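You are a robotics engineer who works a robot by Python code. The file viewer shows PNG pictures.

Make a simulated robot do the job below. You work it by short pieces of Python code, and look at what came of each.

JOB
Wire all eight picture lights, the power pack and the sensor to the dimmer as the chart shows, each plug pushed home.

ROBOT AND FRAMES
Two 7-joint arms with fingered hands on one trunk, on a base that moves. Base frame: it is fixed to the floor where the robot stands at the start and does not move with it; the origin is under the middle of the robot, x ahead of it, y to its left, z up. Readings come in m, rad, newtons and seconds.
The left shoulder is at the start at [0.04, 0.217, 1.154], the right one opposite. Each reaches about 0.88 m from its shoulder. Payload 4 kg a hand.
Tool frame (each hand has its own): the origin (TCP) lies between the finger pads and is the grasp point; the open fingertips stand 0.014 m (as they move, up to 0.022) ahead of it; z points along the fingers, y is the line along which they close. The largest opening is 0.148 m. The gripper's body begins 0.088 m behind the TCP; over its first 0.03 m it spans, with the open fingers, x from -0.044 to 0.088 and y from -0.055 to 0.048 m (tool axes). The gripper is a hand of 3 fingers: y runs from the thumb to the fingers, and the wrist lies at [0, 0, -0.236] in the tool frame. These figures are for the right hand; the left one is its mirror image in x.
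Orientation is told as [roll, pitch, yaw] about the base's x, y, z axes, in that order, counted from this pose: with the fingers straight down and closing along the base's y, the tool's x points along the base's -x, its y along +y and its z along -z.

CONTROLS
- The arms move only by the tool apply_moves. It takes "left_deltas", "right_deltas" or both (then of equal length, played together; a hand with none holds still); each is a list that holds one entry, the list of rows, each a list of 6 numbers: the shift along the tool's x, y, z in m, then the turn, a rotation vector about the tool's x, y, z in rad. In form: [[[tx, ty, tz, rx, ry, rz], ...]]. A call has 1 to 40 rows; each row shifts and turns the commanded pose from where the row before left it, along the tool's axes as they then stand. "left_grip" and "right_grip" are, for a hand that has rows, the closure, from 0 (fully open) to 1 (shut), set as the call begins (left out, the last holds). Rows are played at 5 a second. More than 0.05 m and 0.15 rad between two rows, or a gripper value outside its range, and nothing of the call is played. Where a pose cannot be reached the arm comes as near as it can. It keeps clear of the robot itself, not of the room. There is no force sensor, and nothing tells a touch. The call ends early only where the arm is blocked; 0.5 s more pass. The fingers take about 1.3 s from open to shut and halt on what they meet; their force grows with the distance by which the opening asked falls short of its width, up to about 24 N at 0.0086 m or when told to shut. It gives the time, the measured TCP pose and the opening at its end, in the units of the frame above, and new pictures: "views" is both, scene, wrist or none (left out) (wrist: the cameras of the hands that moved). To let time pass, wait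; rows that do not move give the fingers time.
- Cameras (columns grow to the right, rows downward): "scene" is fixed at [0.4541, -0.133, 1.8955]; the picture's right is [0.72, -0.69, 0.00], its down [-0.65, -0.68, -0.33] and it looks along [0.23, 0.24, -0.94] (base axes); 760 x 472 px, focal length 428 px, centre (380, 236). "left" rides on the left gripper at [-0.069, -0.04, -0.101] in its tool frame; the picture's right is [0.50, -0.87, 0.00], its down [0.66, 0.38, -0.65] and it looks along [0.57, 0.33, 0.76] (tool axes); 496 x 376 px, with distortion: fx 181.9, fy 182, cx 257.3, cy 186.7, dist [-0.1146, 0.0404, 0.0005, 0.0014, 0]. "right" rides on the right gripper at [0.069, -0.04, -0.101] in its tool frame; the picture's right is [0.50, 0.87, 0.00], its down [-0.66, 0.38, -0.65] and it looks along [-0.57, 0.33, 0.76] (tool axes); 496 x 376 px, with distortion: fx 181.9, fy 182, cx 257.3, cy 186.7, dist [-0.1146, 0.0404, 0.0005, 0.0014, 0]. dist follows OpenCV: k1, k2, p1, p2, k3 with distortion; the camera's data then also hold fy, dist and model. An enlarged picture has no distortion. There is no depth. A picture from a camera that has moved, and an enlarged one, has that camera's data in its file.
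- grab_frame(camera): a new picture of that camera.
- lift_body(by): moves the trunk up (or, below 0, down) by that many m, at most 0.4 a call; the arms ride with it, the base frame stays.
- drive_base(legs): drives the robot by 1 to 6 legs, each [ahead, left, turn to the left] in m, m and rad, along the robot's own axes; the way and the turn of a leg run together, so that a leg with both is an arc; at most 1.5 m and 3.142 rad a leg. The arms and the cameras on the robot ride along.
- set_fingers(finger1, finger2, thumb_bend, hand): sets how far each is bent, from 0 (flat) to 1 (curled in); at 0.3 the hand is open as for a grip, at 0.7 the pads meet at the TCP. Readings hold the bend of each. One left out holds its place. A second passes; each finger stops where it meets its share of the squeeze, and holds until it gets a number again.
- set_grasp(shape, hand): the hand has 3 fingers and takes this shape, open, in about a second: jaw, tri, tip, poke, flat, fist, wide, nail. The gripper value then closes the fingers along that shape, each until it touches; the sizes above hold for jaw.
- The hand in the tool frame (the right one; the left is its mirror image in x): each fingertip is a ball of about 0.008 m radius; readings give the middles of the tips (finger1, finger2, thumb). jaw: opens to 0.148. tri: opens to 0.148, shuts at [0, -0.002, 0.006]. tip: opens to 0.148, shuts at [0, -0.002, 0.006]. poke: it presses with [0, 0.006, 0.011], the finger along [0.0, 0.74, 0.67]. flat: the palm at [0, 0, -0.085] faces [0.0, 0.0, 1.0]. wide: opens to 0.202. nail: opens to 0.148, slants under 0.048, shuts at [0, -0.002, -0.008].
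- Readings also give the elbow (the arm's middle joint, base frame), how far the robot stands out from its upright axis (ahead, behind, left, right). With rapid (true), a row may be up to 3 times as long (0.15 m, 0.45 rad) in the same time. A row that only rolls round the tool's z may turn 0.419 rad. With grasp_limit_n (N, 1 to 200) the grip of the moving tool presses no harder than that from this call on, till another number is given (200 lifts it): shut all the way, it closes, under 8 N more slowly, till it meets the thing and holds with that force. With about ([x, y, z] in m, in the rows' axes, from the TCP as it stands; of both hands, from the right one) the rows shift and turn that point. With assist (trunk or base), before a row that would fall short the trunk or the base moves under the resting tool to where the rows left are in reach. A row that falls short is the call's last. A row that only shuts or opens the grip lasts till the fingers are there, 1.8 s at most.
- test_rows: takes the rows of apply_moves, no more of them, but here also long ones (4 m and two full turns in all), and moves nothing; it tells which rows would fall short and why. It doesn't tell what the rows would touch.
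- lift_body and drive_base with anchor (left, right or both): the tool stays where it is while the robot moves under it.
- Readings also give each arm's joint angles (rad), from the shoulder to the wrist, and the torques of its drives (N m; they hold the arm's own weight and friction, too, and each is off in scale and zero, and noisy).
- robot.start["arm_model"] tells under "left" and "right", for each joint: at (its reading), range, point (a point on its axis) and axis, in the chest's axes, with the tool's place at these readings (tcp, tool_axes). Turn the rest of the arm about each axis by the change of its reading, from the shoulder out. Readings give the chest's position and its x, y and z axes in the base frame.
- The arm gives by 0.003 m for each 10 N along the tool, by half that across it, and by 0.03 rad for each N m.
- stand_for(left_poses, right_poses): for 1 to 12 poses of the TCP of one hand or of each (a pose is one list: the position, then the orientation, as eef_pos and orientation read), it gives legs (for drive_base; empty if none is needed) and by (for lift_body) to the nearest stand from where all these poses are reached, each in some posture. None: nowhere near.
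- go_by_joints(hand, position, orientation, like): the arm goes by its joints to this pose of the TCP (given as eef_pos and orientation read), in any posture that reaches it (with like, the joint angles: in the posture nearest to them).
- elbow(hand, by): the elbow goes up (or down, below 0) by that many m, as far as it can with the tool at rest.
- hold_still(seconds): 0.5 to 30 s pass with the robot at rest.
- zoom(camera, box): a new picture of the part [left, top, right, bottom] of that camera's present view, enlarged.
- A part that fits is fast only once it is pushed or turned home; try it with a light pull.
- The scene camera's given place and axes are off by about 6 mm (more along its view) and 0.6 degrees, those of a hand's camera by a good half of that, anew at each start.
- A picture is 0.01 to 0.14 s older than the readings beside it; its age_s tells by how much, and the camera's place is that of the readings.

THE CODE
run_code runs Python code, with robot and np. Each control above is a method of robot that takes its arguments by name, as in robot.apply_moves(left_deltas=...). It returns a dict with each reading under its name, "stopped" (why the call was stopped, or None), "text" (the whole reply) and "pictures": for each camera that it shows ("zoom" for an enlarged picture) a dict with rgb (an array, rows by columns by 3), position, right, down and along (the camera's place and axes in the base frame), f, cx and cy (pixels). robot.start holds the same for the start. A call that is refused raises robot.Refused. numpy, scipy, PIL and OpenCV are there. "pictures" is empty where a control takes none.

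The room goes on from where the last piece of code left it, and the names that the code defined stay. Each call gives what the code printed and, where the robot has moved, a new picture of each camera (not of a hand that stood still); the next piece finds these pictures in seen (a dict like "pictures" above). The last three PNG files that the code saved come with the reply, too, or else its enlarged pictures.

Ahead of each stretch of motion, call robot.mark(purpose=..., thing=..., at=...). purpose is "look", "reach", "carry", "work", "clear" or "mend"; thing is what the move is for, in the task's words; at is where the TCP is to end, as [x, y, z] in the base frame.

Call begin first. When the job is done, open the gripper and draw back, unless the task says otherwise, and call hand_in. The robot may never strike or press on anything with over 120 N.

Request:
begin()

```text
The code runs in /workdir/runs/start0.
time_s: 0.0
left_eef_pos: [0.3401, 0.2996, 1.1277]
left_orientation: [-0.003, 0.001, 0.001]
left_finger_gap: 0.1478
left_shape: jaw
left_bend: [0.3, 0.3, 0.3]
left_fingertips: [[-0.0708, 0.0411, 0.0055], [0.0714, 0.0409, 0.0065], [-0.0006, -0.0814, 0.0066]]
left_joint angles: [1.998, 1.07, -1.321, 2.133, -2.073, 2.573, -1.414]
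left_joint torques: [10.1, -2.96, 5.13, -2.87, -0.02, -0.06, 0.16]
left_elbow: [0.2227, 0.5193, 1.2458]
right_eef_pos: [0.4388, -0.1101, 1.0914]
right_orientation: [0.001, 0.001, -0.002]
right_finger_gap: 0.148
right_shape: jaw
right_bend: [0.3, 0.3, 0.3]
right_fingertips: [[0.0708, 0.0413, 0.0059], [-0.0713, 0.0412, 0.006], [-0.0004, -0.0822, 0.006]]
right_joint angles: [1.878, 0.513, -1.414, 1.836, -2.028, 2.239, 2.154]
right_joint torques: [20.28, 0.6, 5.93, -2.19, -0.34, 0.15, -0.27]
right_elbow: [0.3548, -0.3725, 1.2571]
trunk travel left (down, up): [-0.325, 0.181]
robot x, y, heading: [0.002, -0.0, 0.002]
stands out: [0.521, 0.276, 0.595, 0.434]
chest position: [0.0054, 0.001, 1.1535]
chest axes: [[1.0, 0.0, -0.004], [0.0, 1.0, -0.0009], [0.004, 0.0009, 1.0]]
at 0 s; pictures: scene, right, left
```

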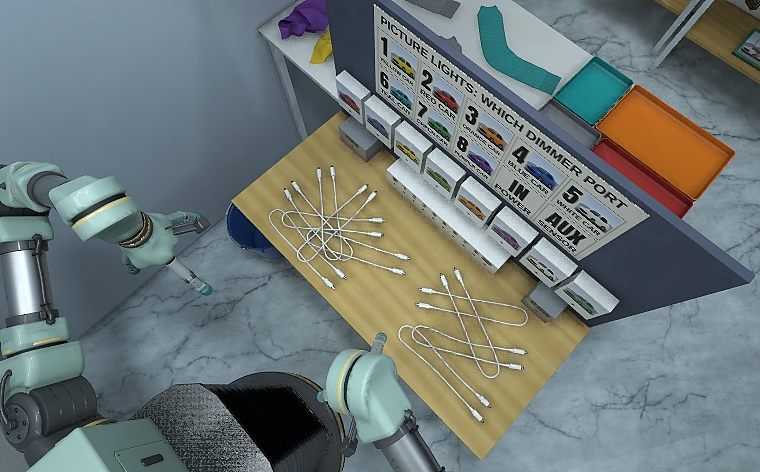

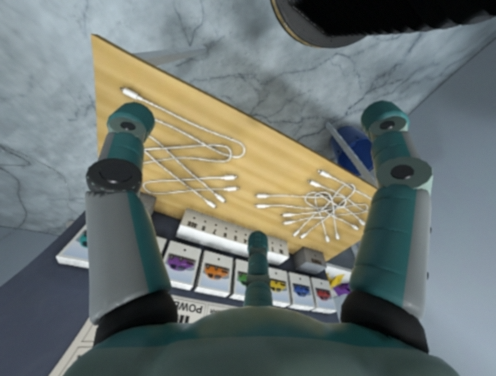

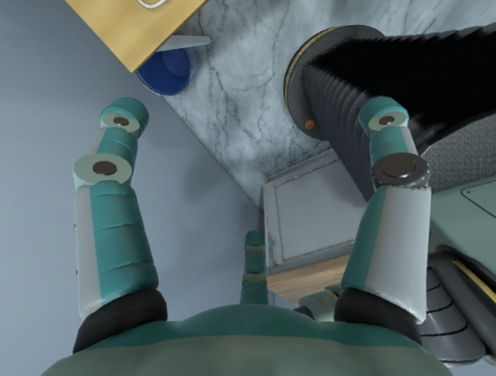

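```python
import numpy as np
from PIL import Image
print(robot.start.keys())
print(robot.start['arm_model'])
for k,v in robot.start['pictures'].items():
    print(k,{a:b for a,b in v.items() if a!='rgb'})
def zoom(cam,box,name):
    r=robot.zoom(camera=cam,box=box)
    p=r['pictures']['zoom']
    Image.fromarray(p['rgb']).save(name)
    print(p['rgb'].shape,{a:b for a,b in p.items() if a!='rgb'})
    return p
z1=zoom('scene',[330,0,660,260],'z1.png')
z2=zoom('scene',[250,150,430,310],'z2.png')
z3=zoom('scene',[380,255,560,435],'z3.png')
```

```text
dict_keys(['stopped', 'text', 'time_s', 'left_eef_pos', 'left_orientation', 'left_finger_gap', 'left_shape', 'left_bend', 'left_fingertips', 'left_joint angles', 'left_joint torques', 'left_elbow', 'right_eef_pos', 'right_orientation', 'right_finger_gap', 'right_shape', 'right_bend', 'right_fingertips', 'right_joint angles', 'right_joint torques', 'right_elbow', 'trunk travel left (down, up)', 'robot x, y, heading', 'stands out', 'chest position', 'chest axes', 'pictures', 'arm_model'])
{'left': {'at': [1.99893, 1.07041, -1.32069, 2.13279, -2.0738, 2.57331, -1.41389], 'range': [[-1.15192, 2.96706], [-0.40143, 2.56563], [-2.56563, 2.56563], [0.03491, 2.51327], [-2.86234, 2.86234], [-2.86234, 2.86234], [-3.00197, 3.00197]], 'point': [[0.0353, 0.1454, 0.0011], [0.0353, 0.2155, 0.0012], [0.0831, 0.3117, 0.0233], [0.2145, 0.5219, 0.0923], [0.266, 0.4602, 0.1408], [0.3289, 0.2976, 0.2133], [0.3293, 0.2976, 0.1583]], 'axis': [[0.0, -1.0, -0.0009], [-0.4188, -0.0008, 0.9081], [-0.4356, -0.8772, -0.2017], [0.603, -0.1181, -0.7889], [-0.3333, 0.8612, -0.3837], [0.1314, 0.8551, 0.5016], [-0.0071, -0.0006, 1.0]], 'slides': [False, False, False, False, False, False, False], 'tcp': [0.3306, 0.2977, -0.0224], 'tool_axes': [[-1.0, -0.0004, -0.0071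], [-0.0004, 1.0, 0.0006], [0.0071, 0.0006, -1.0]]}, 'right': {'at': [1.8771, 0.51295, -1.41302, 1.83626, -2.02755, 2.23943, 2.15409], 'range': [[-1.15192, 2.96706], [-0.40143, 2.56563], [-2.56563, 2.56563], [0.03491, 2.51327], [-2.86234, 2.86234], [-2.86234, 2.86234], [-3.00197, 3.00197]], 'point': [[0.0353, -0.1474, 0.0008], [0.0353, -0.2176, 0.0008], [0.1263, -0.2714, 0.0299], [0.3508, -0.3711, 0.1068], [0.3942, -0.2933, 0.1362], [0.4285, -0.1122, 0.1775], [0.4288, -0.112, 0.1225]], 'axis': [[0.0, -1.0, -0.0009], [0.3054, 0.0008, -0.9522], [0.8296, -0.491, 0.2657], [-0.3751, -0.1377, 0.9167], [0.1815, 0.9589, 0.2183], [-0.4725, 0.7251, -0.501], [0.0058, 0.0027, -1.0]], 'slides': [False, False, False, False, False, False, False], 'tcp': [0.4299, -0.1116, -0.0582], 'tool_axes': [[-1.0, 0.0021, -0.0058], [0.0021, 1.0, 0.0027], [0.0058, 0.0027, -1.0]]}}
scene {'position': array([ 0.4541, -0.133 ,  1.8955]), 'right': array([ 0.7222, -0.6916,  0.    ]), 'down': array([-0.6533, -0.6822, -0.3283]), 'along': array([ 0.2271,  0.2371, -0.9446]), 'f': 428.4, 'cx': 380.0, 'cy': 236.0, 'age_s': 0.032}
right {'position': array([ 0.3705, -0.1492,  1.1917]), 'right': array([-0.4985,  0.8669,  0.0021]), 'down': array([0.6586, 0.3772, 0.6511]), 'along': array([ 0.5636,  0.3259, -0.759 ]), 'f': 181.9, 'cx': 257.3, 'cy': 186.7, 'fy': 182.0, 'dist': array([-0.1146,  0.0404,  0.0005,  0.0014,  0.    ]), 'model': 'radial', 'age_s': 0.04}
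left {'position': array([0.4086, 0.2603, 1.2264]), 'right': array([-0.5002, -0.8659,  0.0021]), 'down': array([-0.6539,  0.3794,  0.6546]), 'along': array([-0.5676,  0.326 , -0.756 ]), 'f': 181.9, 'cx': 257.3, 'cy': 186.7, 'fy': 182.0, 'dist': array([-0.1146,  0.0404,  0.0005,  0.0014,  0.    ]), 'model': 'radial', 'age_s': 0.034}
(472, 760, 3) {'position': array([ 0.4541, -0.133 ,  1.8955]), 'right': array([ 0.7222, -0.6916,  0.    ]), 'down': array([-0.6533, -0.6822, -0.3283]), 'along': array([ 0.2271,  0.2371, -0.9446]), 'f': 777.7, 'cx': 171.2, 'cy': 428.4, 'age_s': 0.032}
(472, 760, 3) {'position': array([ 0.4541, -0.133 ,  1.8955]), 'right': array([ 0.7222, -0.6916,  0.    ]), 'down': array([-0.6533, -0.6822, -0.3283]), 'along': array([ 0.2271,  0.2371, -0.9446]), 'f': 1263.8, 'cx': 498.0, 'cy': 253.7, 'age_s': 0.032}
(472, 760, 3) {'position': array([ 0.4541, -0.133 ,  1.8955]), 'right': array([ 0.7222, -0.6916,  0.    ]), 'down': array([-0.6533, -0.6822, -0.3283]), 'along': array([ 0.2271,  0.2371, -0.9446]), 'f': 1123.4, 'cx': 144.0, 'cy': -49.8, 'age_s': 0.032}
at 0 s; pictures: z1.png, z2.png, z3.png
```

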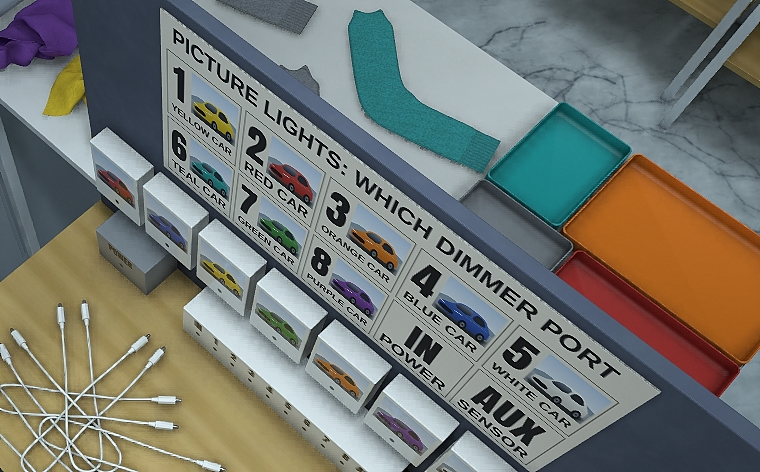

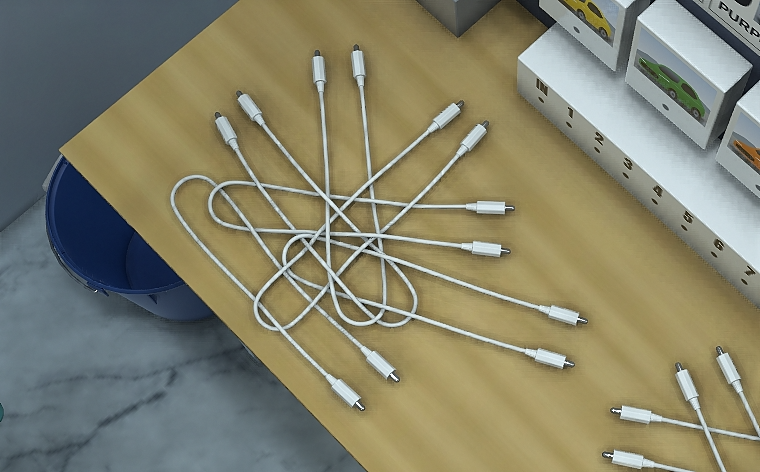

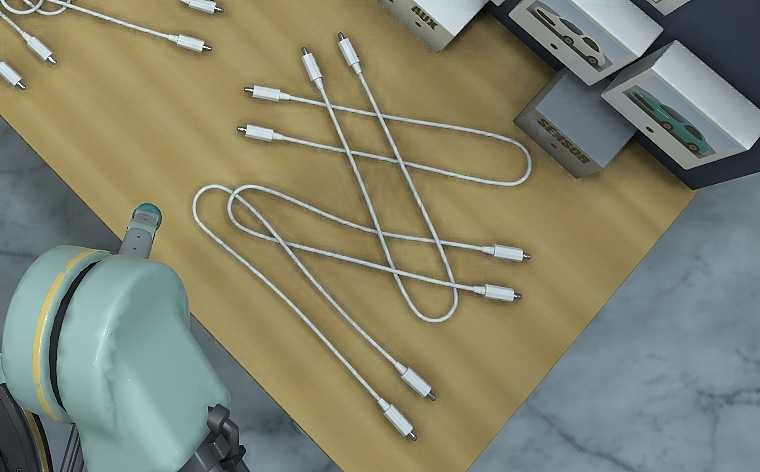

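```python
z1=zoom('scene',[320,60,460,200],'z1.png')
z2=zoom('scene',[375,150,515,280],'z2.png')
z3=zoom('scene',[490,220,630,330],'z3.png')
```

```text
(472, 760, 3) {'position': array([ 0.4541, -0.133 ,  1.8955]), 'right': array([ 0.7222, -0.6916,  0.    ]), 'down': array([-0.6533, -0.6822, -0.3283]), 'along': array([ 0.2271,  0.2371, -0.9446]), 'f': 1444.3, 'cx': 346.3, 'cy': 593.4, 'age_s': 0.032}
(472, 760, 3) {'position': array([ 0.4541, -0.133 ,  1.8955]), 'right': array([ 0.7222, -0.6916,  0.    ]), 'down': array([-0.6533, -0.6822, -0.3283]), 'along': array([ 0.2271,  0.2371, -0.9446]), 'f': 1555.4, 'cx': 144.0, 'cy': 312.2, 'age_s': 0.032}
(472, 760, 3) {'position': array([ 0.4541, -0.133 ,  1.8955]), 'right': array([ 0.7222, -0.6916,  0.    ]), 'down': array([-0.6533, -0.6822, -0.3283]), 'along': array([ 0.2271,  0.2371, -0.9446]), 'f': 1838.2, 'cx': -392.4, 'cy': 68.7, 'age_s': 0.032}
at 0 s; pictures: z1.png, z2.png, z3.png
```

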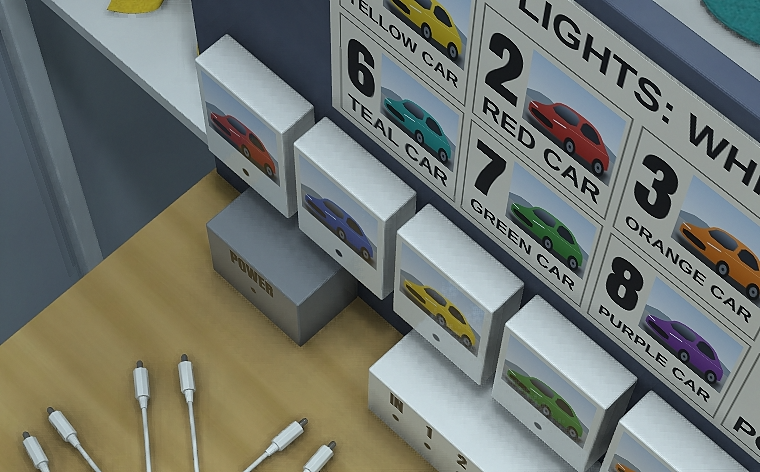

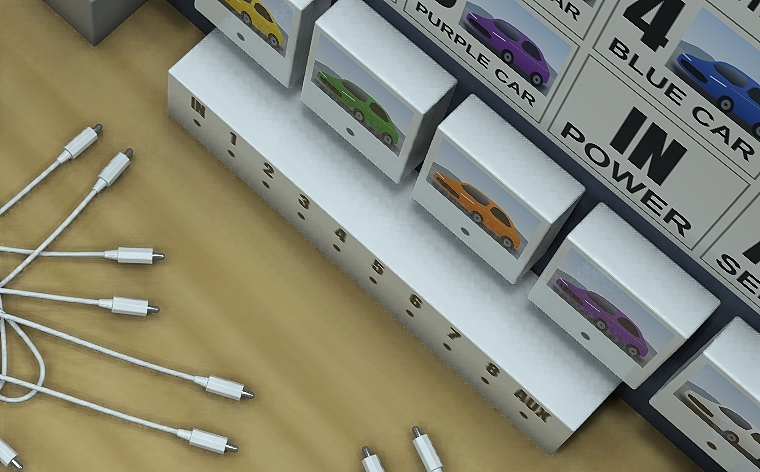

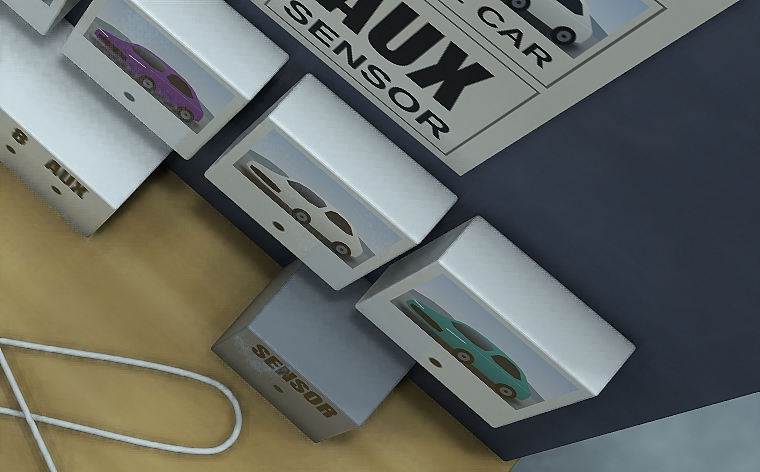

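```python
z1=zoom('right',[160,190,340,320],'z1.png')
z2=zoom('right',[240,160,380,270],'z2.png')
z3=zoom('right',[100,70,260,220],'z3.png')
```

```text
(375, 496, 3) {'position': array([ 0.3705, -0.1492,  1.1917]), 'right': array([-0.4985,  0.8669,  0.0021]), 'down': array([0.6586, 0.3772, 0.6511]), 'along': array([ 0.5636,  0.3259, -0.759 ]), 'f': 465.8, 'cx': 269.6, 'cy': -0.8, 'age_s': 0.04}
(375, 496, 3) {'position': array([ 0.3705, -0.1492,  1.1917]), 'right': array([-0.4985,  0.8669,  0.0021]), 'down': array([0.6586, 0.3772, 0.6511]), 'along': array([ 0.5636,  0.3259, -0.759 ]), 'f': 585.4, 'cx': 66.5, 'cy': 90.2, 'age_s': 0.04}
(375, 496, 3) {'position': array([ 0.3705, -0.1492,  1.1917]), 'right': array([-0.4985,  0.8669,  0.0021]), 'down': array([0.6586, 0.3772, 0.6511]), 'along': array([ 0.5636,  0.3259, -0.759 ]), 'f': 417.5, 'cx': 442.5, 'cy': 292.7, 'age_s': 0.04}
at 0 s; pictures: z1.png, z2.png, z3.png
```

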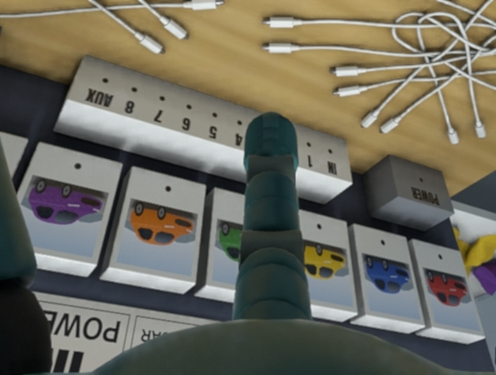

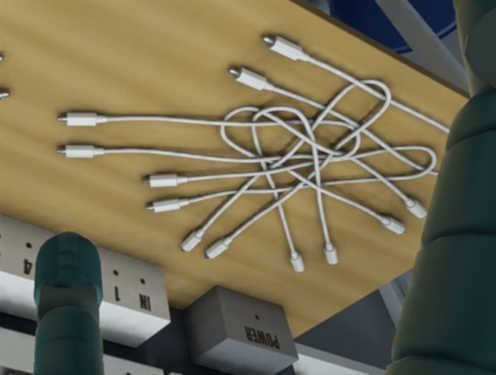

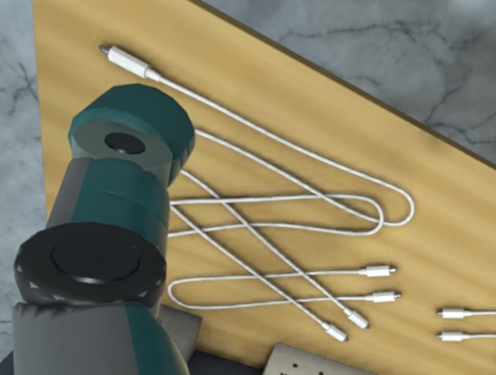

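```python
import cv2
from scipy.spatial.transform import Rotation as Rot
np.set_printoptions(precision=4,suppress=True,linewidth=160)
def ray(p,u,v):
    if 'dist' in p and p.get('dist') is not None:
        K=np.array([[p['f'],0,p['cx']],[0,p.get('fy',p['f']),p['cy']],[0,0,1]])
        xy=cv2.undistortPointsIter(np.array([[[u,v]]],float),K,np.array(p['dist']),None,None,(3,100,1e-9))[0,0]
    else:
        xy=np.array([(u-p['cx'])/p['f'],(v-p['cy'])/p['f']])
    d=xy[0]*np.array(p['right'])+xy[1]*np.array(p['down'])+np.array(p['along'])
    return np.array(p['position'],float),d/np.linalg.norm(d)
def tri(rays):
    A=np.zeros((3,3));b=np.zeros(3)
    for o,d in rays:
        M=np.eye(3)-np.outer(d,d);A+=M;b+=M@o
    x=np.linalg.solve(A,b)
    return x,[float(np.linalg.norm(np.cross(x-o,d))) for o,d in rays]
def onplane(p,u,v,val,ax=2):
    o,d=ray(p,u,v);return o+d*(val-o[ax])/d[ax]
def proj(p,X):
    X=np.atleast_2d(X)-np.array(p['position'])
    c=np.stack([X@p['right'],X@p['down'],X@p['along']],1)
    x,y=c[:,0]/c[:,2],c[:,1]/c[:,2]
    if p.get('dist') is not None:
        k1,k2,p1,p2,k3=p['dist'];r2=x*x+y*y;g=1+k1*r2+k2*r2*r2+k3*r2**3
        x,y=x*g+2*p1*x*y+p2*(r2+2*x*x),y*g+p1*(r2+2*y*y)+2*p2*x*y
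    return np.stack([x*p['f']+p['cx'],y*p.get('fy',p['f'])+p['cy']],1)
S=robot.start['pictures']['scene']
def mk(base,f,cx,cy):
    d={k:base[k] for k in('position','right','down','along')};d.update(f=f,cx=cx,cy=cy);return d
Rr=robot.start['pictures']['right']
sa=mk(S,1555.4,144,312.2); ra=mk(Rr,465.8,269.6,-0.8)
for n,a,b in [('IN',(197,123),(332,153)),('1',(231,153),(310,146)),('4',(337,247),(240,122)),('5',(373,280),(215,115)),('6',(410,313),(189,107)),('7',(447,346),(162,98)),('8',(485,380),(134,88)),('AUX',(524,415),(105,80)),
  ('orange',(465,232),(167,188)),('purple',(586,335),(78,166))]:
    print(n,tri([ray(sa,*a),ray(ra,*b)]))
sb=mk(S,1444.3,346.3,593.4)
for n,a,b in [('POWER',(253,290),(406,180)),('red',(246,172),(441,257)),('blue',(338,253),(385,243)),('yellow',(436,338),(320,228))]:
    print(n,tri([ray(sb,*a),ray(ra,*b)]))
sc=mk(S,1263.8,498,253.7); rb=mk(Rr,585.4,66.5,90.2)
for n,a,b in [('p',(551,358),(82,119)),('p',(564,316),(80,151)),('p',(487,249),(163,181)),('p',(491,208),(166,206)),('p',(474,136),(192,241)),('p',(447,115),(218,247)),('p',(359,64),(297,262)),('p',(319,69),(331,254)),('p',(346,393),(287,48)),('p',(380,364),(252,79))]:
    print(n,tri([ray(sc,*a),ray(rb,*b)]))
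```

```text
IN (array([0.8394, 0.2174, 0.8365]), [0.004123681380337202, 0.004123681380336889])
1 (array([0.8412, 0.1824, 0.8352]), [0.0037837686215103183, 0.003783768621510259])
4 (array([0.847 , 0.0764, 0.8287]), [0.0035136177344403893, 0.00351361773444028])
5 (array([0.8469, 0.0399, 0.8305]), [0.0034586604140703584, 0.003458660414070231])
6 (array([0.848 , 0.0038, 0.8302]), [0.003423152122733586, 0.003423152122733606])
7 (array([ 0.8498, -0.0319,  0.8284]), [0.0030373334318698824, 0.0030373334318699423])
8 (array([ 0.852 , -0.0681,  0.8254]), [0.0027675919769637775, 0.0027675919769638564])
AUX (array([ 0.8521, -0.1044,  0.8273]), [0.003130227517526011, 0.0031302275175260057])
orange (array([0.8836, 0.0053, 0.9216]), [0.002433487417383143, 0.0024334874173831383])
purple (array([ 0.8878, -0.0985,  0.9207]), [0.0030887510354364466, 0.0030887510354365077])
POWER (array([0.8465, 0.3773, 0.8303]), [0.00896665774142261, 0.008966657741422673])
red (array([0.8729, 0.4229, 0.9241]), [0.002545587593776222, 0.002545587593776262])
blue (array([0.8737, 0.3194, 0.9249]), [0.0034281017589167127, 0.003428101758916631])
yellow (array([0.8759, 0.2138, 0.9263]), [0.0032213191749189546, 0.0032213191749190756])
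p (array([0.6795, 0.0405, 0.809 ]), [0.004316694350259039, 0.0043166943502589445])
p (array([0.7148, 0.0596, 0.8103]), [0.004123152541670016, 0.004123152541670089])
p (array([0.7081, 0.1513, 0.8135]), [0.003322657133316334, 0.00332265713331614])
p (array([0.7385, 0.1776, 0.8131]), [0.00308020399536427, 0.003080203995364238])
p (array([0.7779, 0.2423, 0.8093]), [0.003227479537363717, 0.003227479537363823])
p (array([0.7746, 0.2765, 0.8075]), [0.0034634984909176184, 0.0034634984909177975])
p (array([0.75  , 0.3727, 0.8098]), [0.0027488869786446166, 0.0027488869786442714])
p (array([0.7189, 0.3949, 0.8099]), [0.002453178941963845, 0.0024531789419639564])
p (array([0.5258, 0.1383, 0.8185]), [0.0038606972046256135, 0.0038606972046254595])
p (array([0.5651, 0.138 , 0.8154]), [0.003682461521130233, 0.0036824615211300967])
at 0 s; pictures: none, as the robot has not moved
```

```python
def zoomup(cam,box,name,s=2,pr=False):
    r=robot.zoom(camera=cam,box=[int(round(b)) for b in box])
    p=dict(r['pictures']['zoom'])
    im=p['rgb']
    if s!=1:
        im=cv2.resize(im,None,fx=s,fy=s,interpolation=cv2.INTER_CUBIC)
        p['rgb']=im;p['f']=p['f']*s;p['cx']=p['cx']*s;p['cy']=p['cy']*s
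    if name: Image.fromarray(im).save(name)
    if pr: print(im.shape,p['f'],p['cx'],p['cy'])
    return p
za=zoomup('scene',[262,195,388,273],'z1.png',pr=True)
zb=zoomup('scene',[330,215,456,293],'z2.png',pr=True)
zc=zoomup('scene',[392,290,518,368],'z3.png',pr=True)
```

```text
(944, 1520, 3) 5168.0 1423.4 496.2
(944, 1520, 3) 5168.0 603.2 254.8
(944, 1520, 3) 5168.0 -144.8 -650.0
at 0 s; pictures: z1.png, z2.png, z3.png
```

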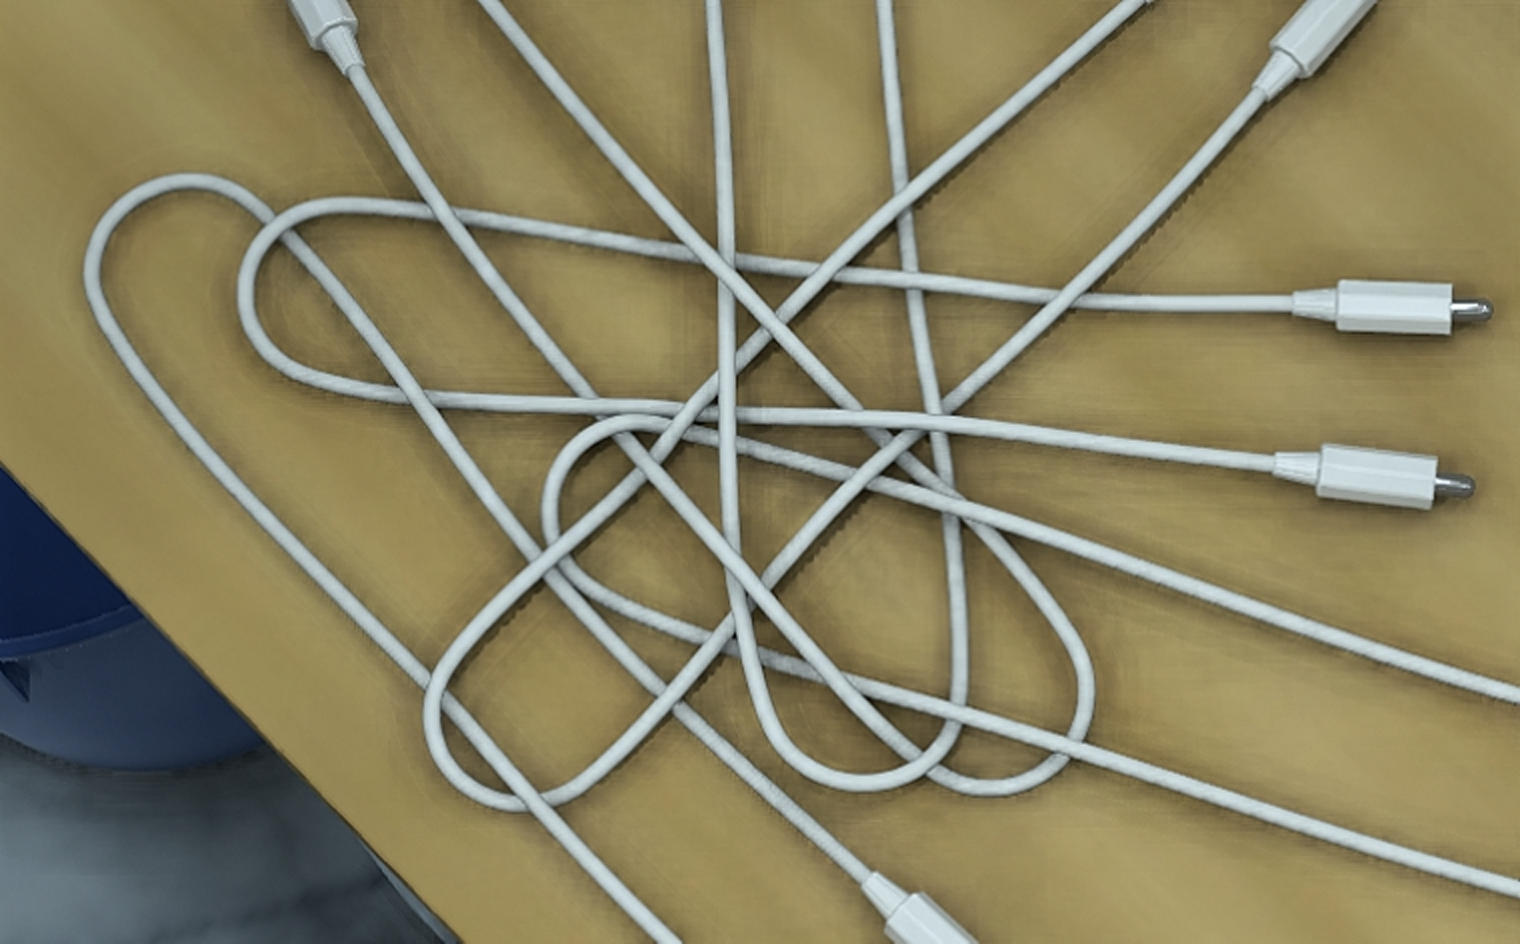

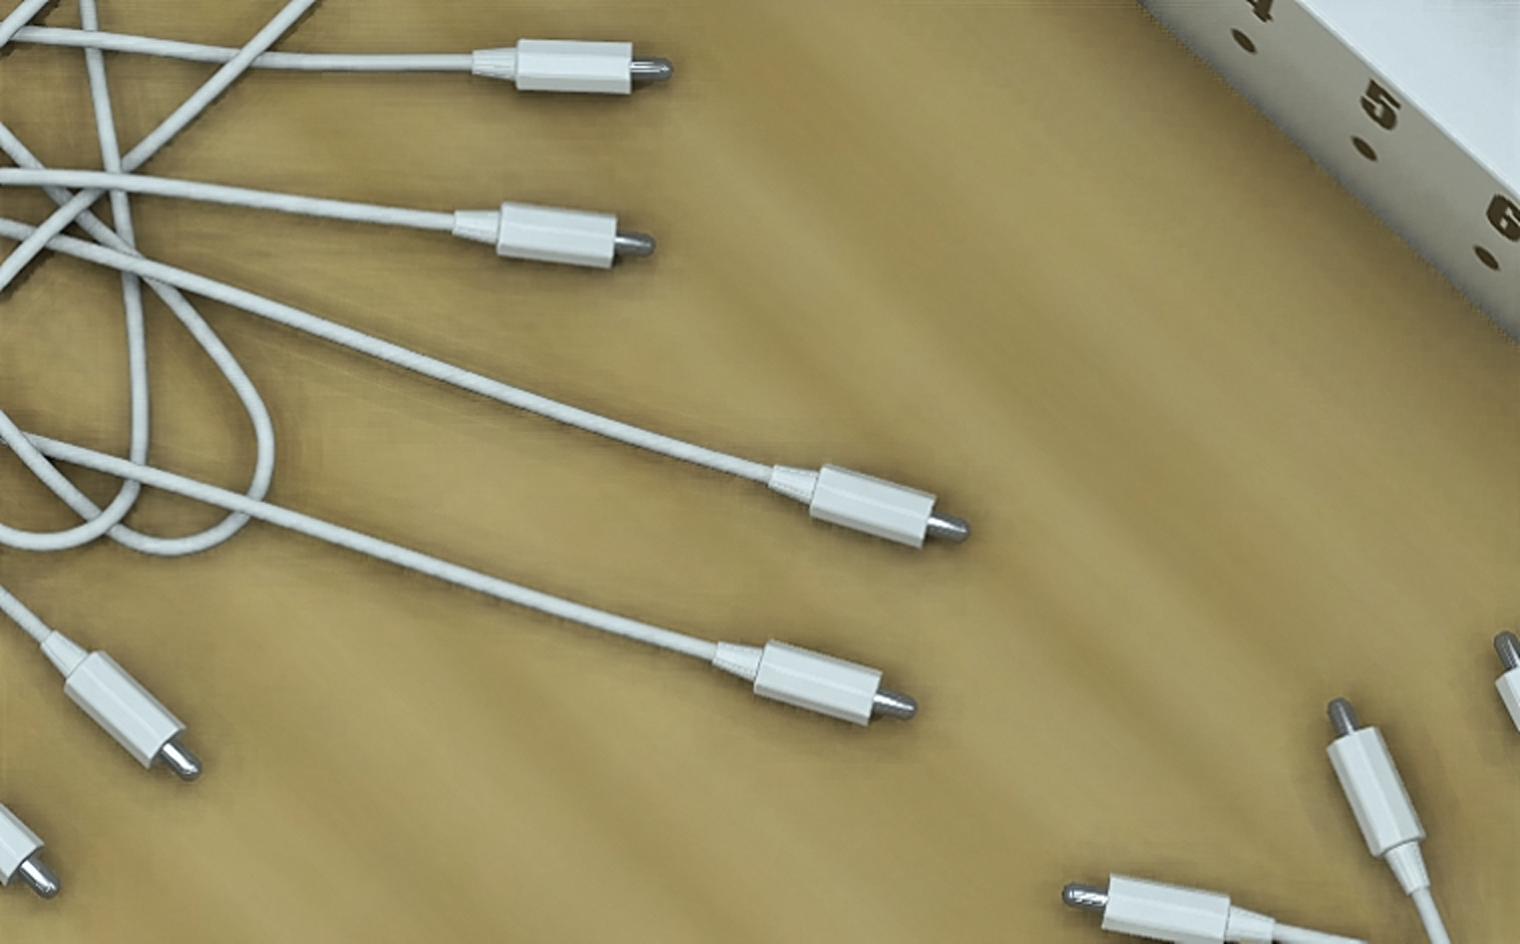

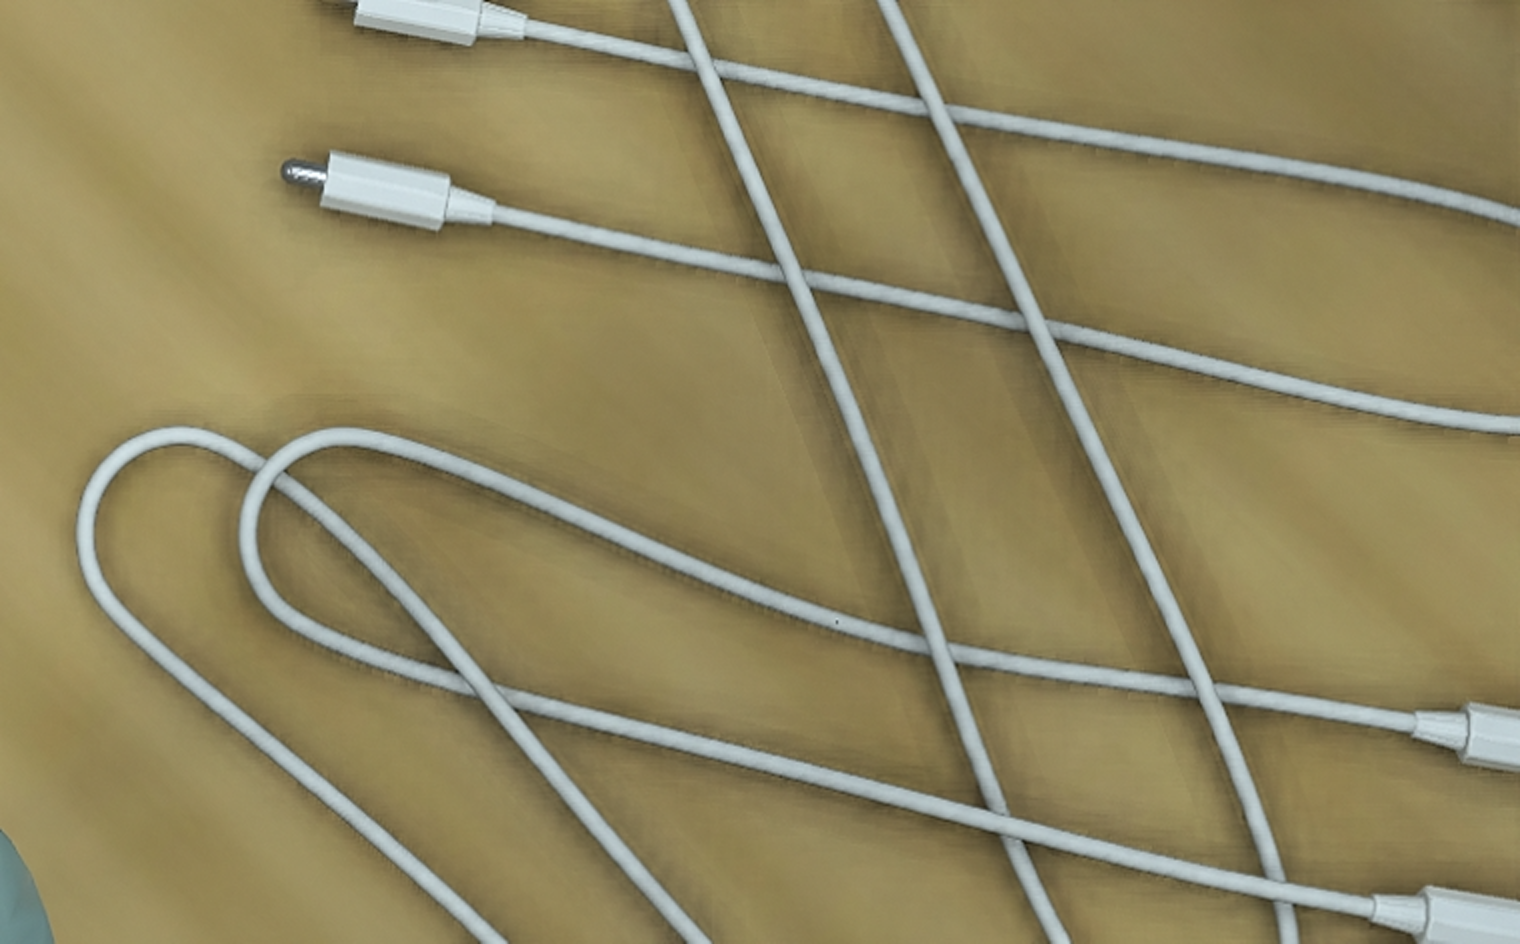

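```python
za=zoomup('scene',[90,190,240,310],'z1.png',pr=True)
zb=zoomup('right',[40,70,470,376],'z2.png',pr=True)
zc=zoomup('scene',[0,100,500,472],'z3.png',pr=True)
print(robot.start['text'])
```

```text
(944, 1520, 3) 3370.0 2451.4 361.8
(750, 992, 3) 387.0 503.4 308.8
(944, 1520, 3) 1087.2 964.4 345.2
time_s: 0.0
left_eef_pos: [0.3401, 0.2996, 1.1277]
left_orientation: [-0.003, 0.001, 0.001]
left_finger_gap: 0.1478
left_shape: jaw
left_bend: [0.3, 0.3, 0.3]
left_fingertips: [[-0.0708, 0.0411, 0.0055], [0.0714, 0.0409, 0.0065], [-0.0006, -0.0814, 0.0066]]
left_joint angles: [1.998, 1.07, -1.321, 2.133, -2.073, 2.573, -1.414]
left_joint torques: [10.1, -2.96, 5.13, -2.87, -0.02, -0.06, 0.16]
left_elbow: [0.2227, 0.5193, 1.2458]
right_eef_pos: [0.4388, -0.1101, 1.0914]
right_orientation: [0.001, 0.001, -0.002]
right_finger_gap: 0.148
right_shape: jaw
right_bend: [0.3, 0.3, 0.3]
right_fingertips: [[0.0708, 0.0413, 0.0059], [-0.0713, 0.0412, 0.006], [-0.0004, -0.0822, 0.006]]
right_joint angles: [1.878, 0.513, -1.414, 1.836, -2.028, 2.239, 2.154]
right_joint torques: [20.28, 0.6, 5.93, -2.19, -0.34, 0.15, -0.27]
right_elbow: [0.3548, -0.3725, 1.2571]
trunk travel left (down, up): [-0.325, 0.181]
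robot x, y, heading: [0.002, -0.0, 0.002]
stands out: [0.521, 0.276, 0.595, 0.434]
chest position: [0.0054, 0.001, 1.1535]
chest axes: [[1.0, 0.0, -0.004], [0.0, 1.0, -0.0009], [0.004, 0.0009, 1.0]]
at 0 s; pictures: z1.png, z2.png, z3.png
```

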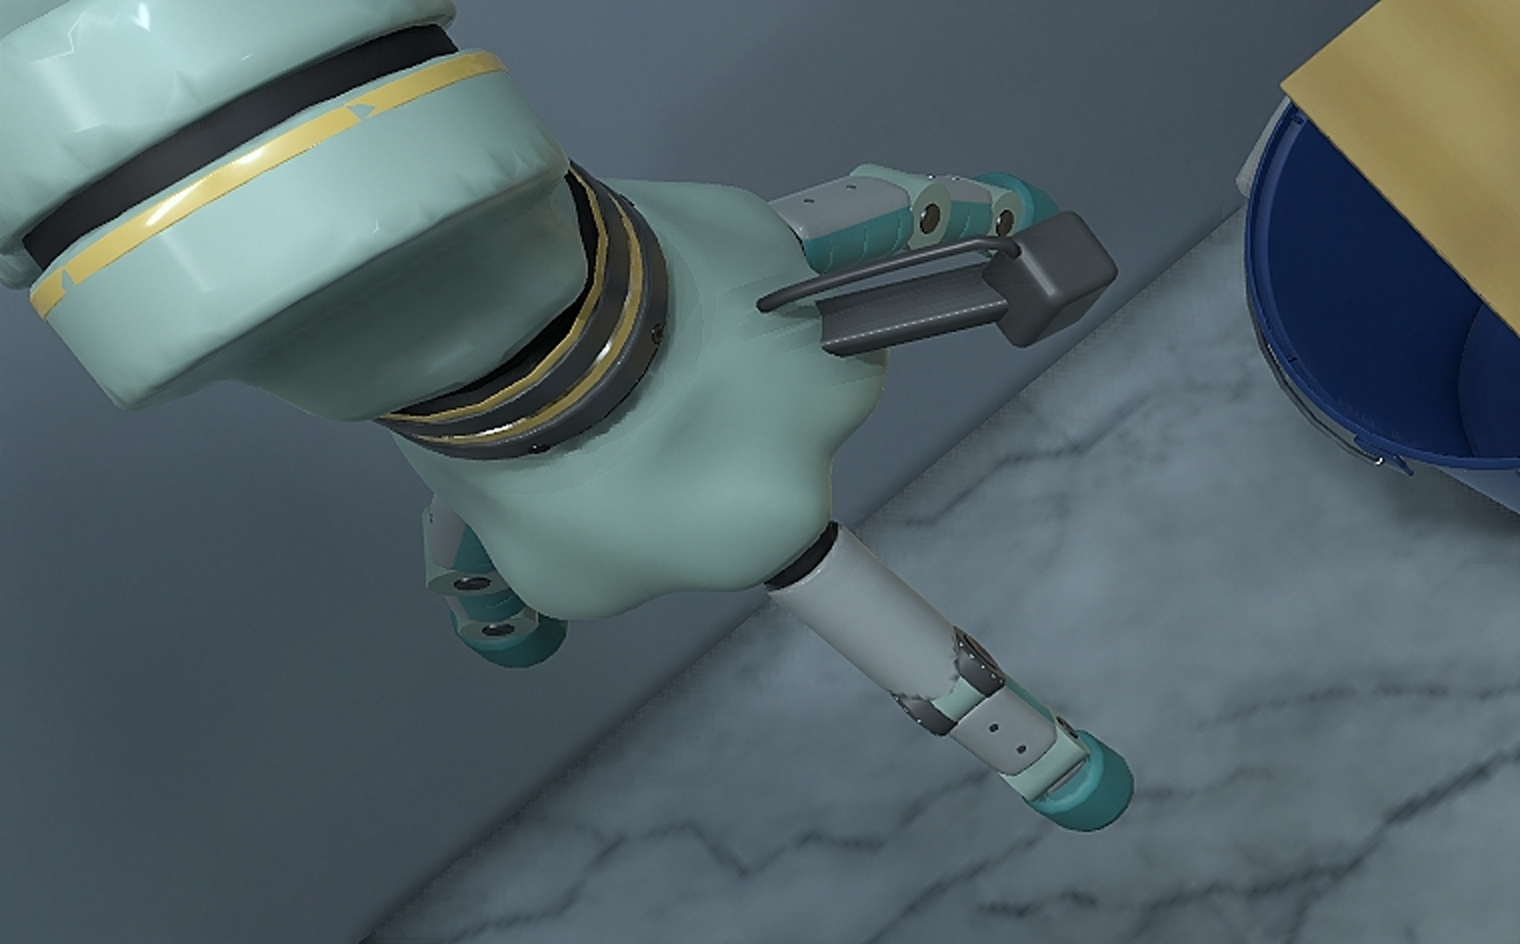

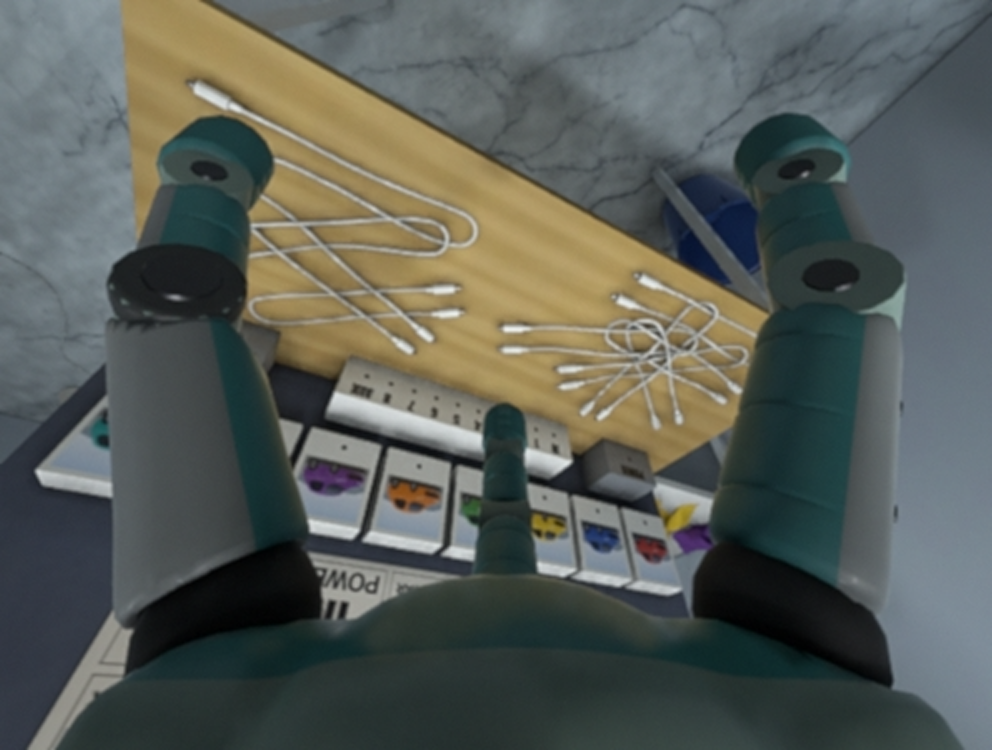

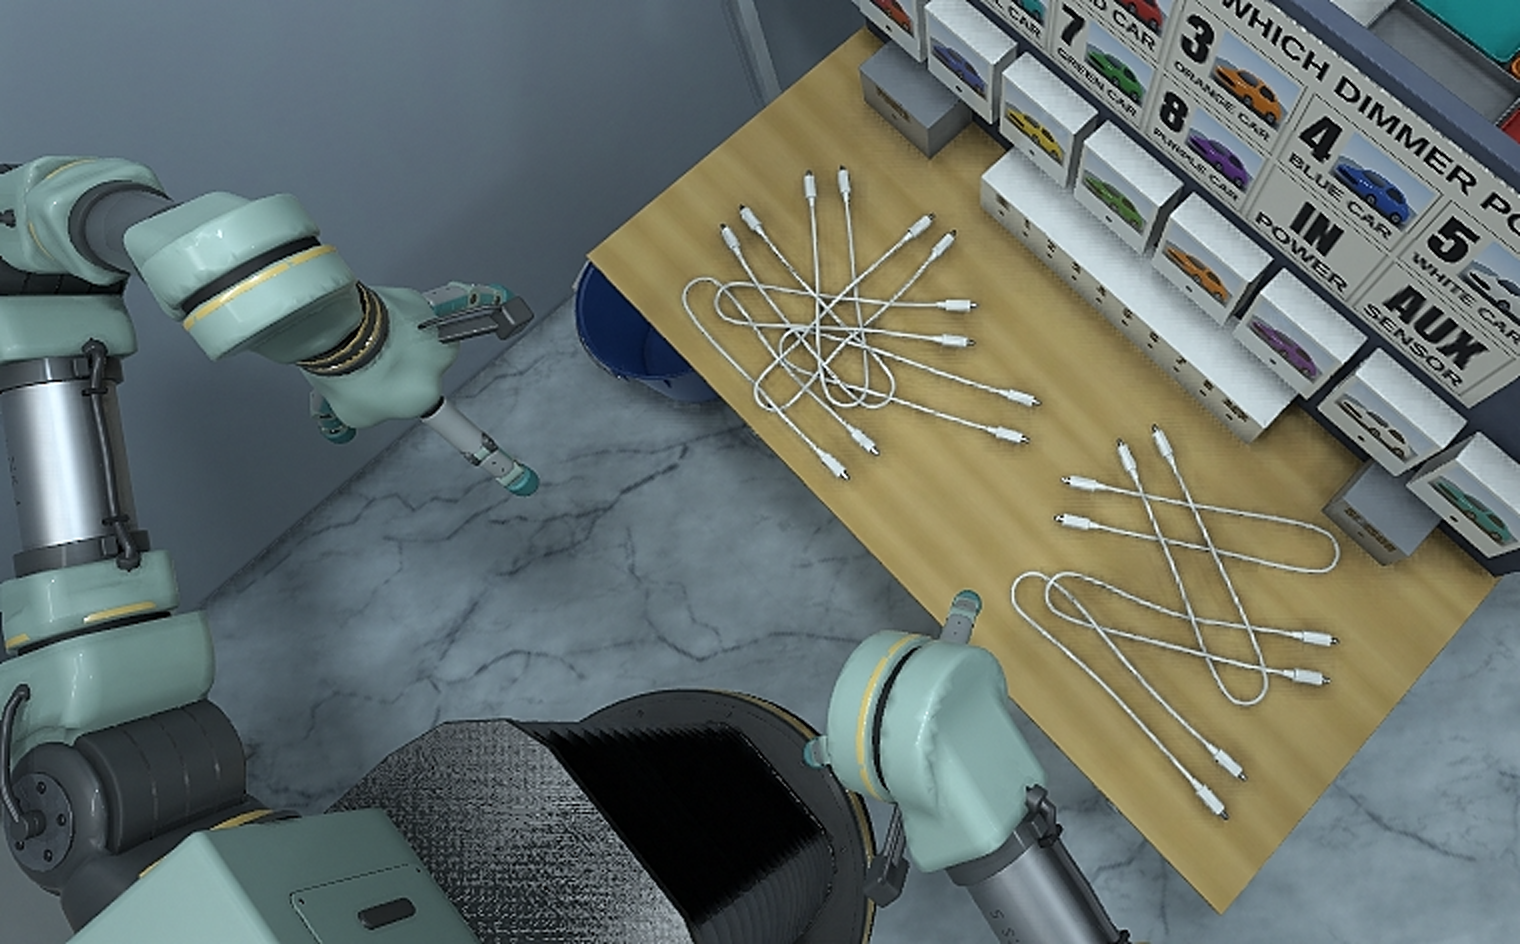

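```python
import time
def topview(z=0.806,xr=(0.44,0.94),yr=(-0.40,0.52),res=0.0006,name='top.png',tiles=None,grid=True,P=None):
    xs=np.arange(xr[1],xr[0],-res);ys=np.arange(yr[1],yr[0],-res)
    Y,X=np.meshgrid(ys,xs);pts=np.stack([X.ravel(),Y.ravel(),np.full(X.size,z)],1)
    out=np.zeros(X.shape+(3,),np.uint8)
    if tiles is None:
        tiles=[[230,100,630,470],[240,130,430,248],[240,215,430,333],[370,230,560,348],[370,320,560,438]]
    for b in tiles:
        p=zoomup('scene',b,None,s=1)
        if P: p=P(p)
        uv=proj(p,pts).astype(np.float32)
        u=uv[:,0].reshape(X.shape)-.5;v=uv[:,1].reshape(X.shape)-.5
        im=cv2.remap(p['rgb'],u,v,cv2.INTER_CUBIC)
        m=(u>2)&(u<757)&(v>2)&(v<469)
        out[m]=im[m]
    if grid:
        for x in np.arange(np.ceil(xr[0]*20)/20,xr[1],0.05):
            r=int((xr[1]-x)/res);cv2.line(out,(0,r),(12,r),(255,0,0),1);cv2.putText(out,'%.2f'%x,(14,r+4),0,0.45,(255,0,0),1)
            for y in np.arange(np.ceil(yr[0]*20)/20,yr[1],0.05):
                cv2.drawMarker(out,(int((yr[1]-y)/res),r),(255,0,0),cv2.MARKER_CROSS,5,1)
        for y in np.arange(np.ceil(yr[0]*20)/20,yr[1],0.05):
            c=int((yr[1]-y)/res);cv2.putText(out,'%.2f'%y,(c-18,out.shape[0]-6),0,0.45,(255,0,0),1)
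    Image.fromarray(out).save(name)
    return lambda u,v:np.array([xr[1]-v*res,yr[1]-u*res,z])
T=topview()
```

```text
at 0 s; pictures: top.png
```

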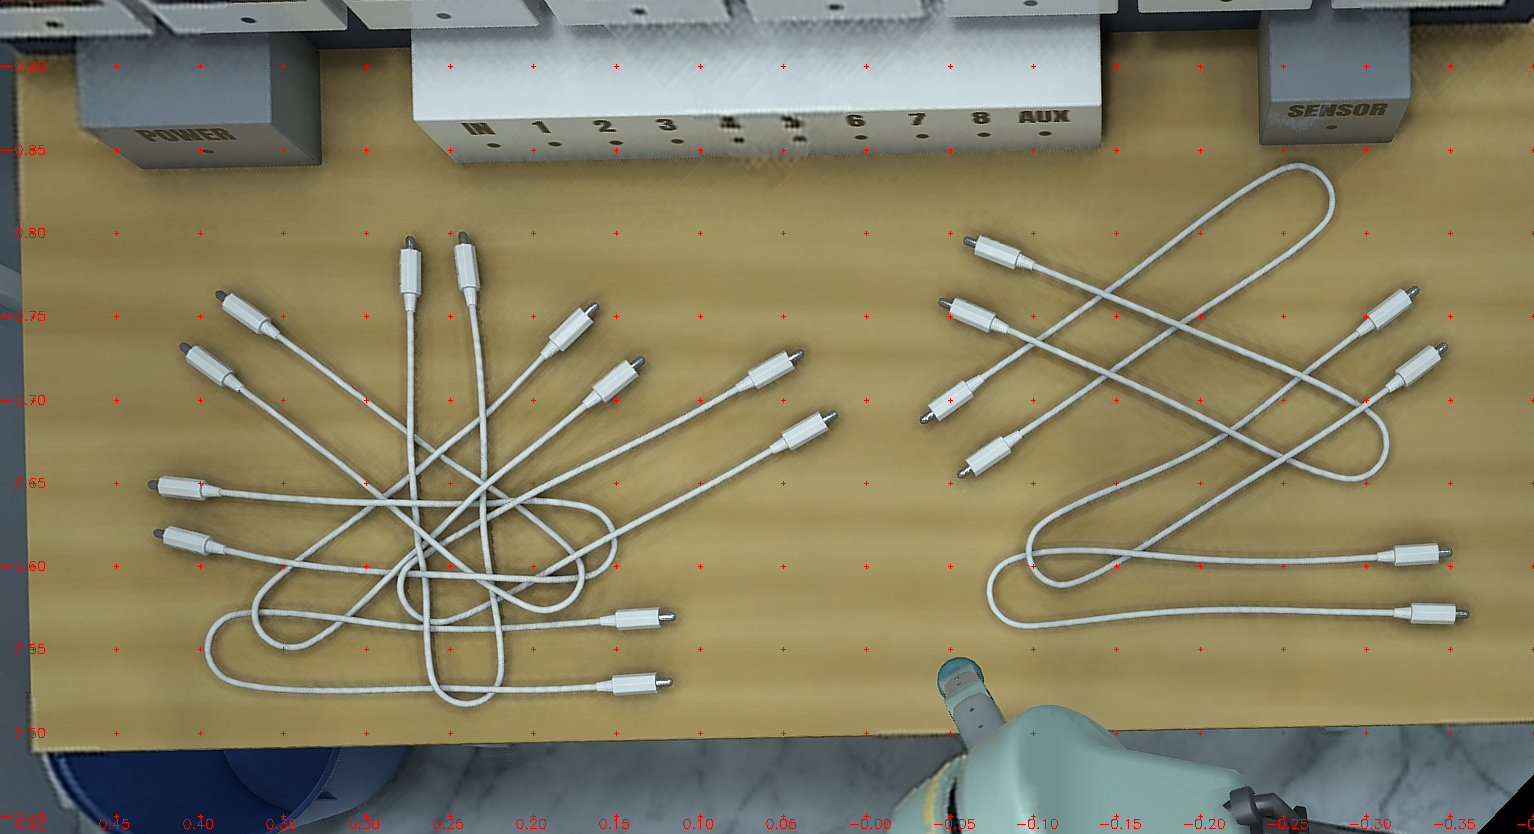

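```python
# yellow light
for n,uv in [('ftl',(397,234)),('ftr',(484,313)),('fbr',(480,385)),('hole',(436,338))]:
    print(n,onplane(sb,*uv,0.878,0))
zt=onplane(sb,484,313,0.878,0)[2]
print('btr',onplane(sb,523,285,zt,2))
# dimmer
print('dim bl',onplane(sb,369,405,0.803,2),'tl',onplane(sb,369,367,0.842,0))
print('pow',onplane(sb,301,346,0.803,2),onplane(sb,299,307,0.841,0))
# wall top
print(onplane(S,745,283,0.925,0),onplane(S,590,326,0.803,2))
import inspect
print([m for m in dir(robot) if not m.startswith('_')])
r=robot.stand_for(right_poses=[[0.83,0.05,0.83,0,-0.7,0],[0.86,-0.3,0.92,0,-0.7,0],[0.57,-0.33,0.81,0,0,0]],left_poses=[[0.83,0.38,0.83,0,-0.7,0],[0.86,0.42,0.92,0,-0.7,0]])
print(r['text'])
```

```text
ftl [0.878  0.2578 1.0141]
ftr [0.878  0.1714 1.0123]
fbr [0.878  0.1635 0.9158]
hole [0.878  0.2114 0.9256]
btr [0.9136 0.1681 1.0123]
dim bl [0.8462 0.2489 0.803 ] tl [0.842  0.2461 0.8791]
pow [0.8431 0.329  0.803 ] [0.841  0.326  0.8736]
[ 0.925  -0.3939  1.2964] [ 0.9325 -0.3973  0.803 ]
['Refused', 'start']
legs: [[0.225, 0.0, 0.0]]
by: 0.0
at 0 s; pictures: scene
```

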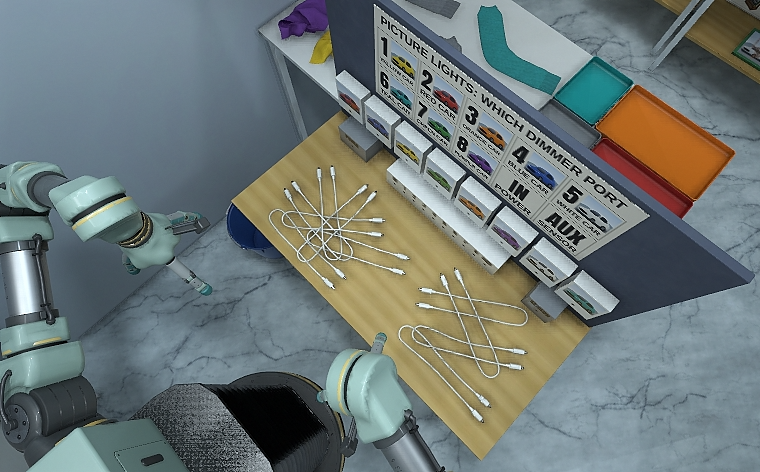

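```python
LAST=dict(robot.start)
def show(r,h='right'):
    global LAST
    LAST=r
    print('t',r['time_s'],'stop',r['stopped'],'pos',r[h+'_eef_pos'],'ori',r[h+'_orientation'],'gap',r[h+'_finger_gap'],r[h+'_shape'],'bend',r[h+'_bend'],'tips',r[h+'_fingertips'])
robot.mark(purpose='reach',thing='plug of the first cable',at=[0.44,-0.11,1.09])
r=robot.set_grasp(shape='nail',hand='right');show(r)
r=robot.apply_moves(right_deltas=[[[0,0,0,0,0,0]]],right_grip=0.85);show(r)
print(r['text'])
za=zoomup('right',[170,110,350,300],'z1.png',pr=True)
```

```text
t 0.9 stop None pos [0.4387, -0.1106, 1.0913] ori [-0.001, 0.003, -0.002] gap 0.148 nail bend [0.3, 0.3, 0.3] tips [[0.0708, 0.0413, 0.0059], [-0.0713, 0.0412, 0.006], [-0.0004, -0.0822, 0.006]]
t 4.5 stop None pos [0.4373, -0.11, 1.0916] ori [-0.001, 0.003, -0.002] gap 0.0223 nail bend [0.7, 0.7, 0.57] tips [[0.0168, 0.0086, -0.0093], [-0.0165, 0.0092, -0.0089], [0.0013, -0.0193, -0.008]]
time_s: 4.5
left_eef_pos: [0.34, 0.2993, 1.1273]
left_orientation: [-0.003, 0.001, 0.001]
left_finger_gap: 0.1478
left_shape: jaw
left_bend: [0.3, 0.3, 0.3]
left_fingertips: [[-0.0708, 0.0411, 0.0055], [0.0714, 0.0409, 0.0065], [-0.0006, -0.0814, 0.0066]]
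left_joint angles: [1.997, 1.07, -1.319, 2.133, -2.072, 2.573, -1.412]
left_joint torques: [9.92, -2.73, 5.09, -2.79, 0.0, -0.06, 0.15]
left_elbow: [0.2224, 0.5232, 1.2436]
right_eef_pos: [0.4373, -0.11, 1.0916]
right_orientation: [-0.001, 0.003, -0.002]
right_finger_gap: 0.0223
right_shape: nail
right_bend: [0.7, 0.7, 0.57]
right_fingertips: [[0.0168, 0.0086, -0.0093], [-0.0165, 0.0092, -0.0089], [0.0013, -0.0193, -0.008]]
right_joint angles: [1.88, 0.515, -1.412, 1.841, -2.025, 2.243, 2.155]
right_joint torques: [20.35, 1.03, 6.82, -1.76, -0.28, 0.12, -0.16]
right_elbow: [0.3522, -0.371, 1.2578]
right joints allow a turn about the tool's z of: [1.222, -5.236]
trunk travel left (down, up): [-0.325, 0.181]
robot x, y, heading: [0.002, -0.0, 0.002]
stands out: [0.504, 0.276, 0.595, 0.434]
chest position: [0.0053, 0.0011, 1.1535]
chest axes: [[1.0, 0.0, -0.004], [0.0, 1.0, -0.0009], [0.004, 0.0009, 1.0]]
(750, 992, 3) 679.4 486.0 300.0
at 4 s; pictures: scene, right, z1.png
```

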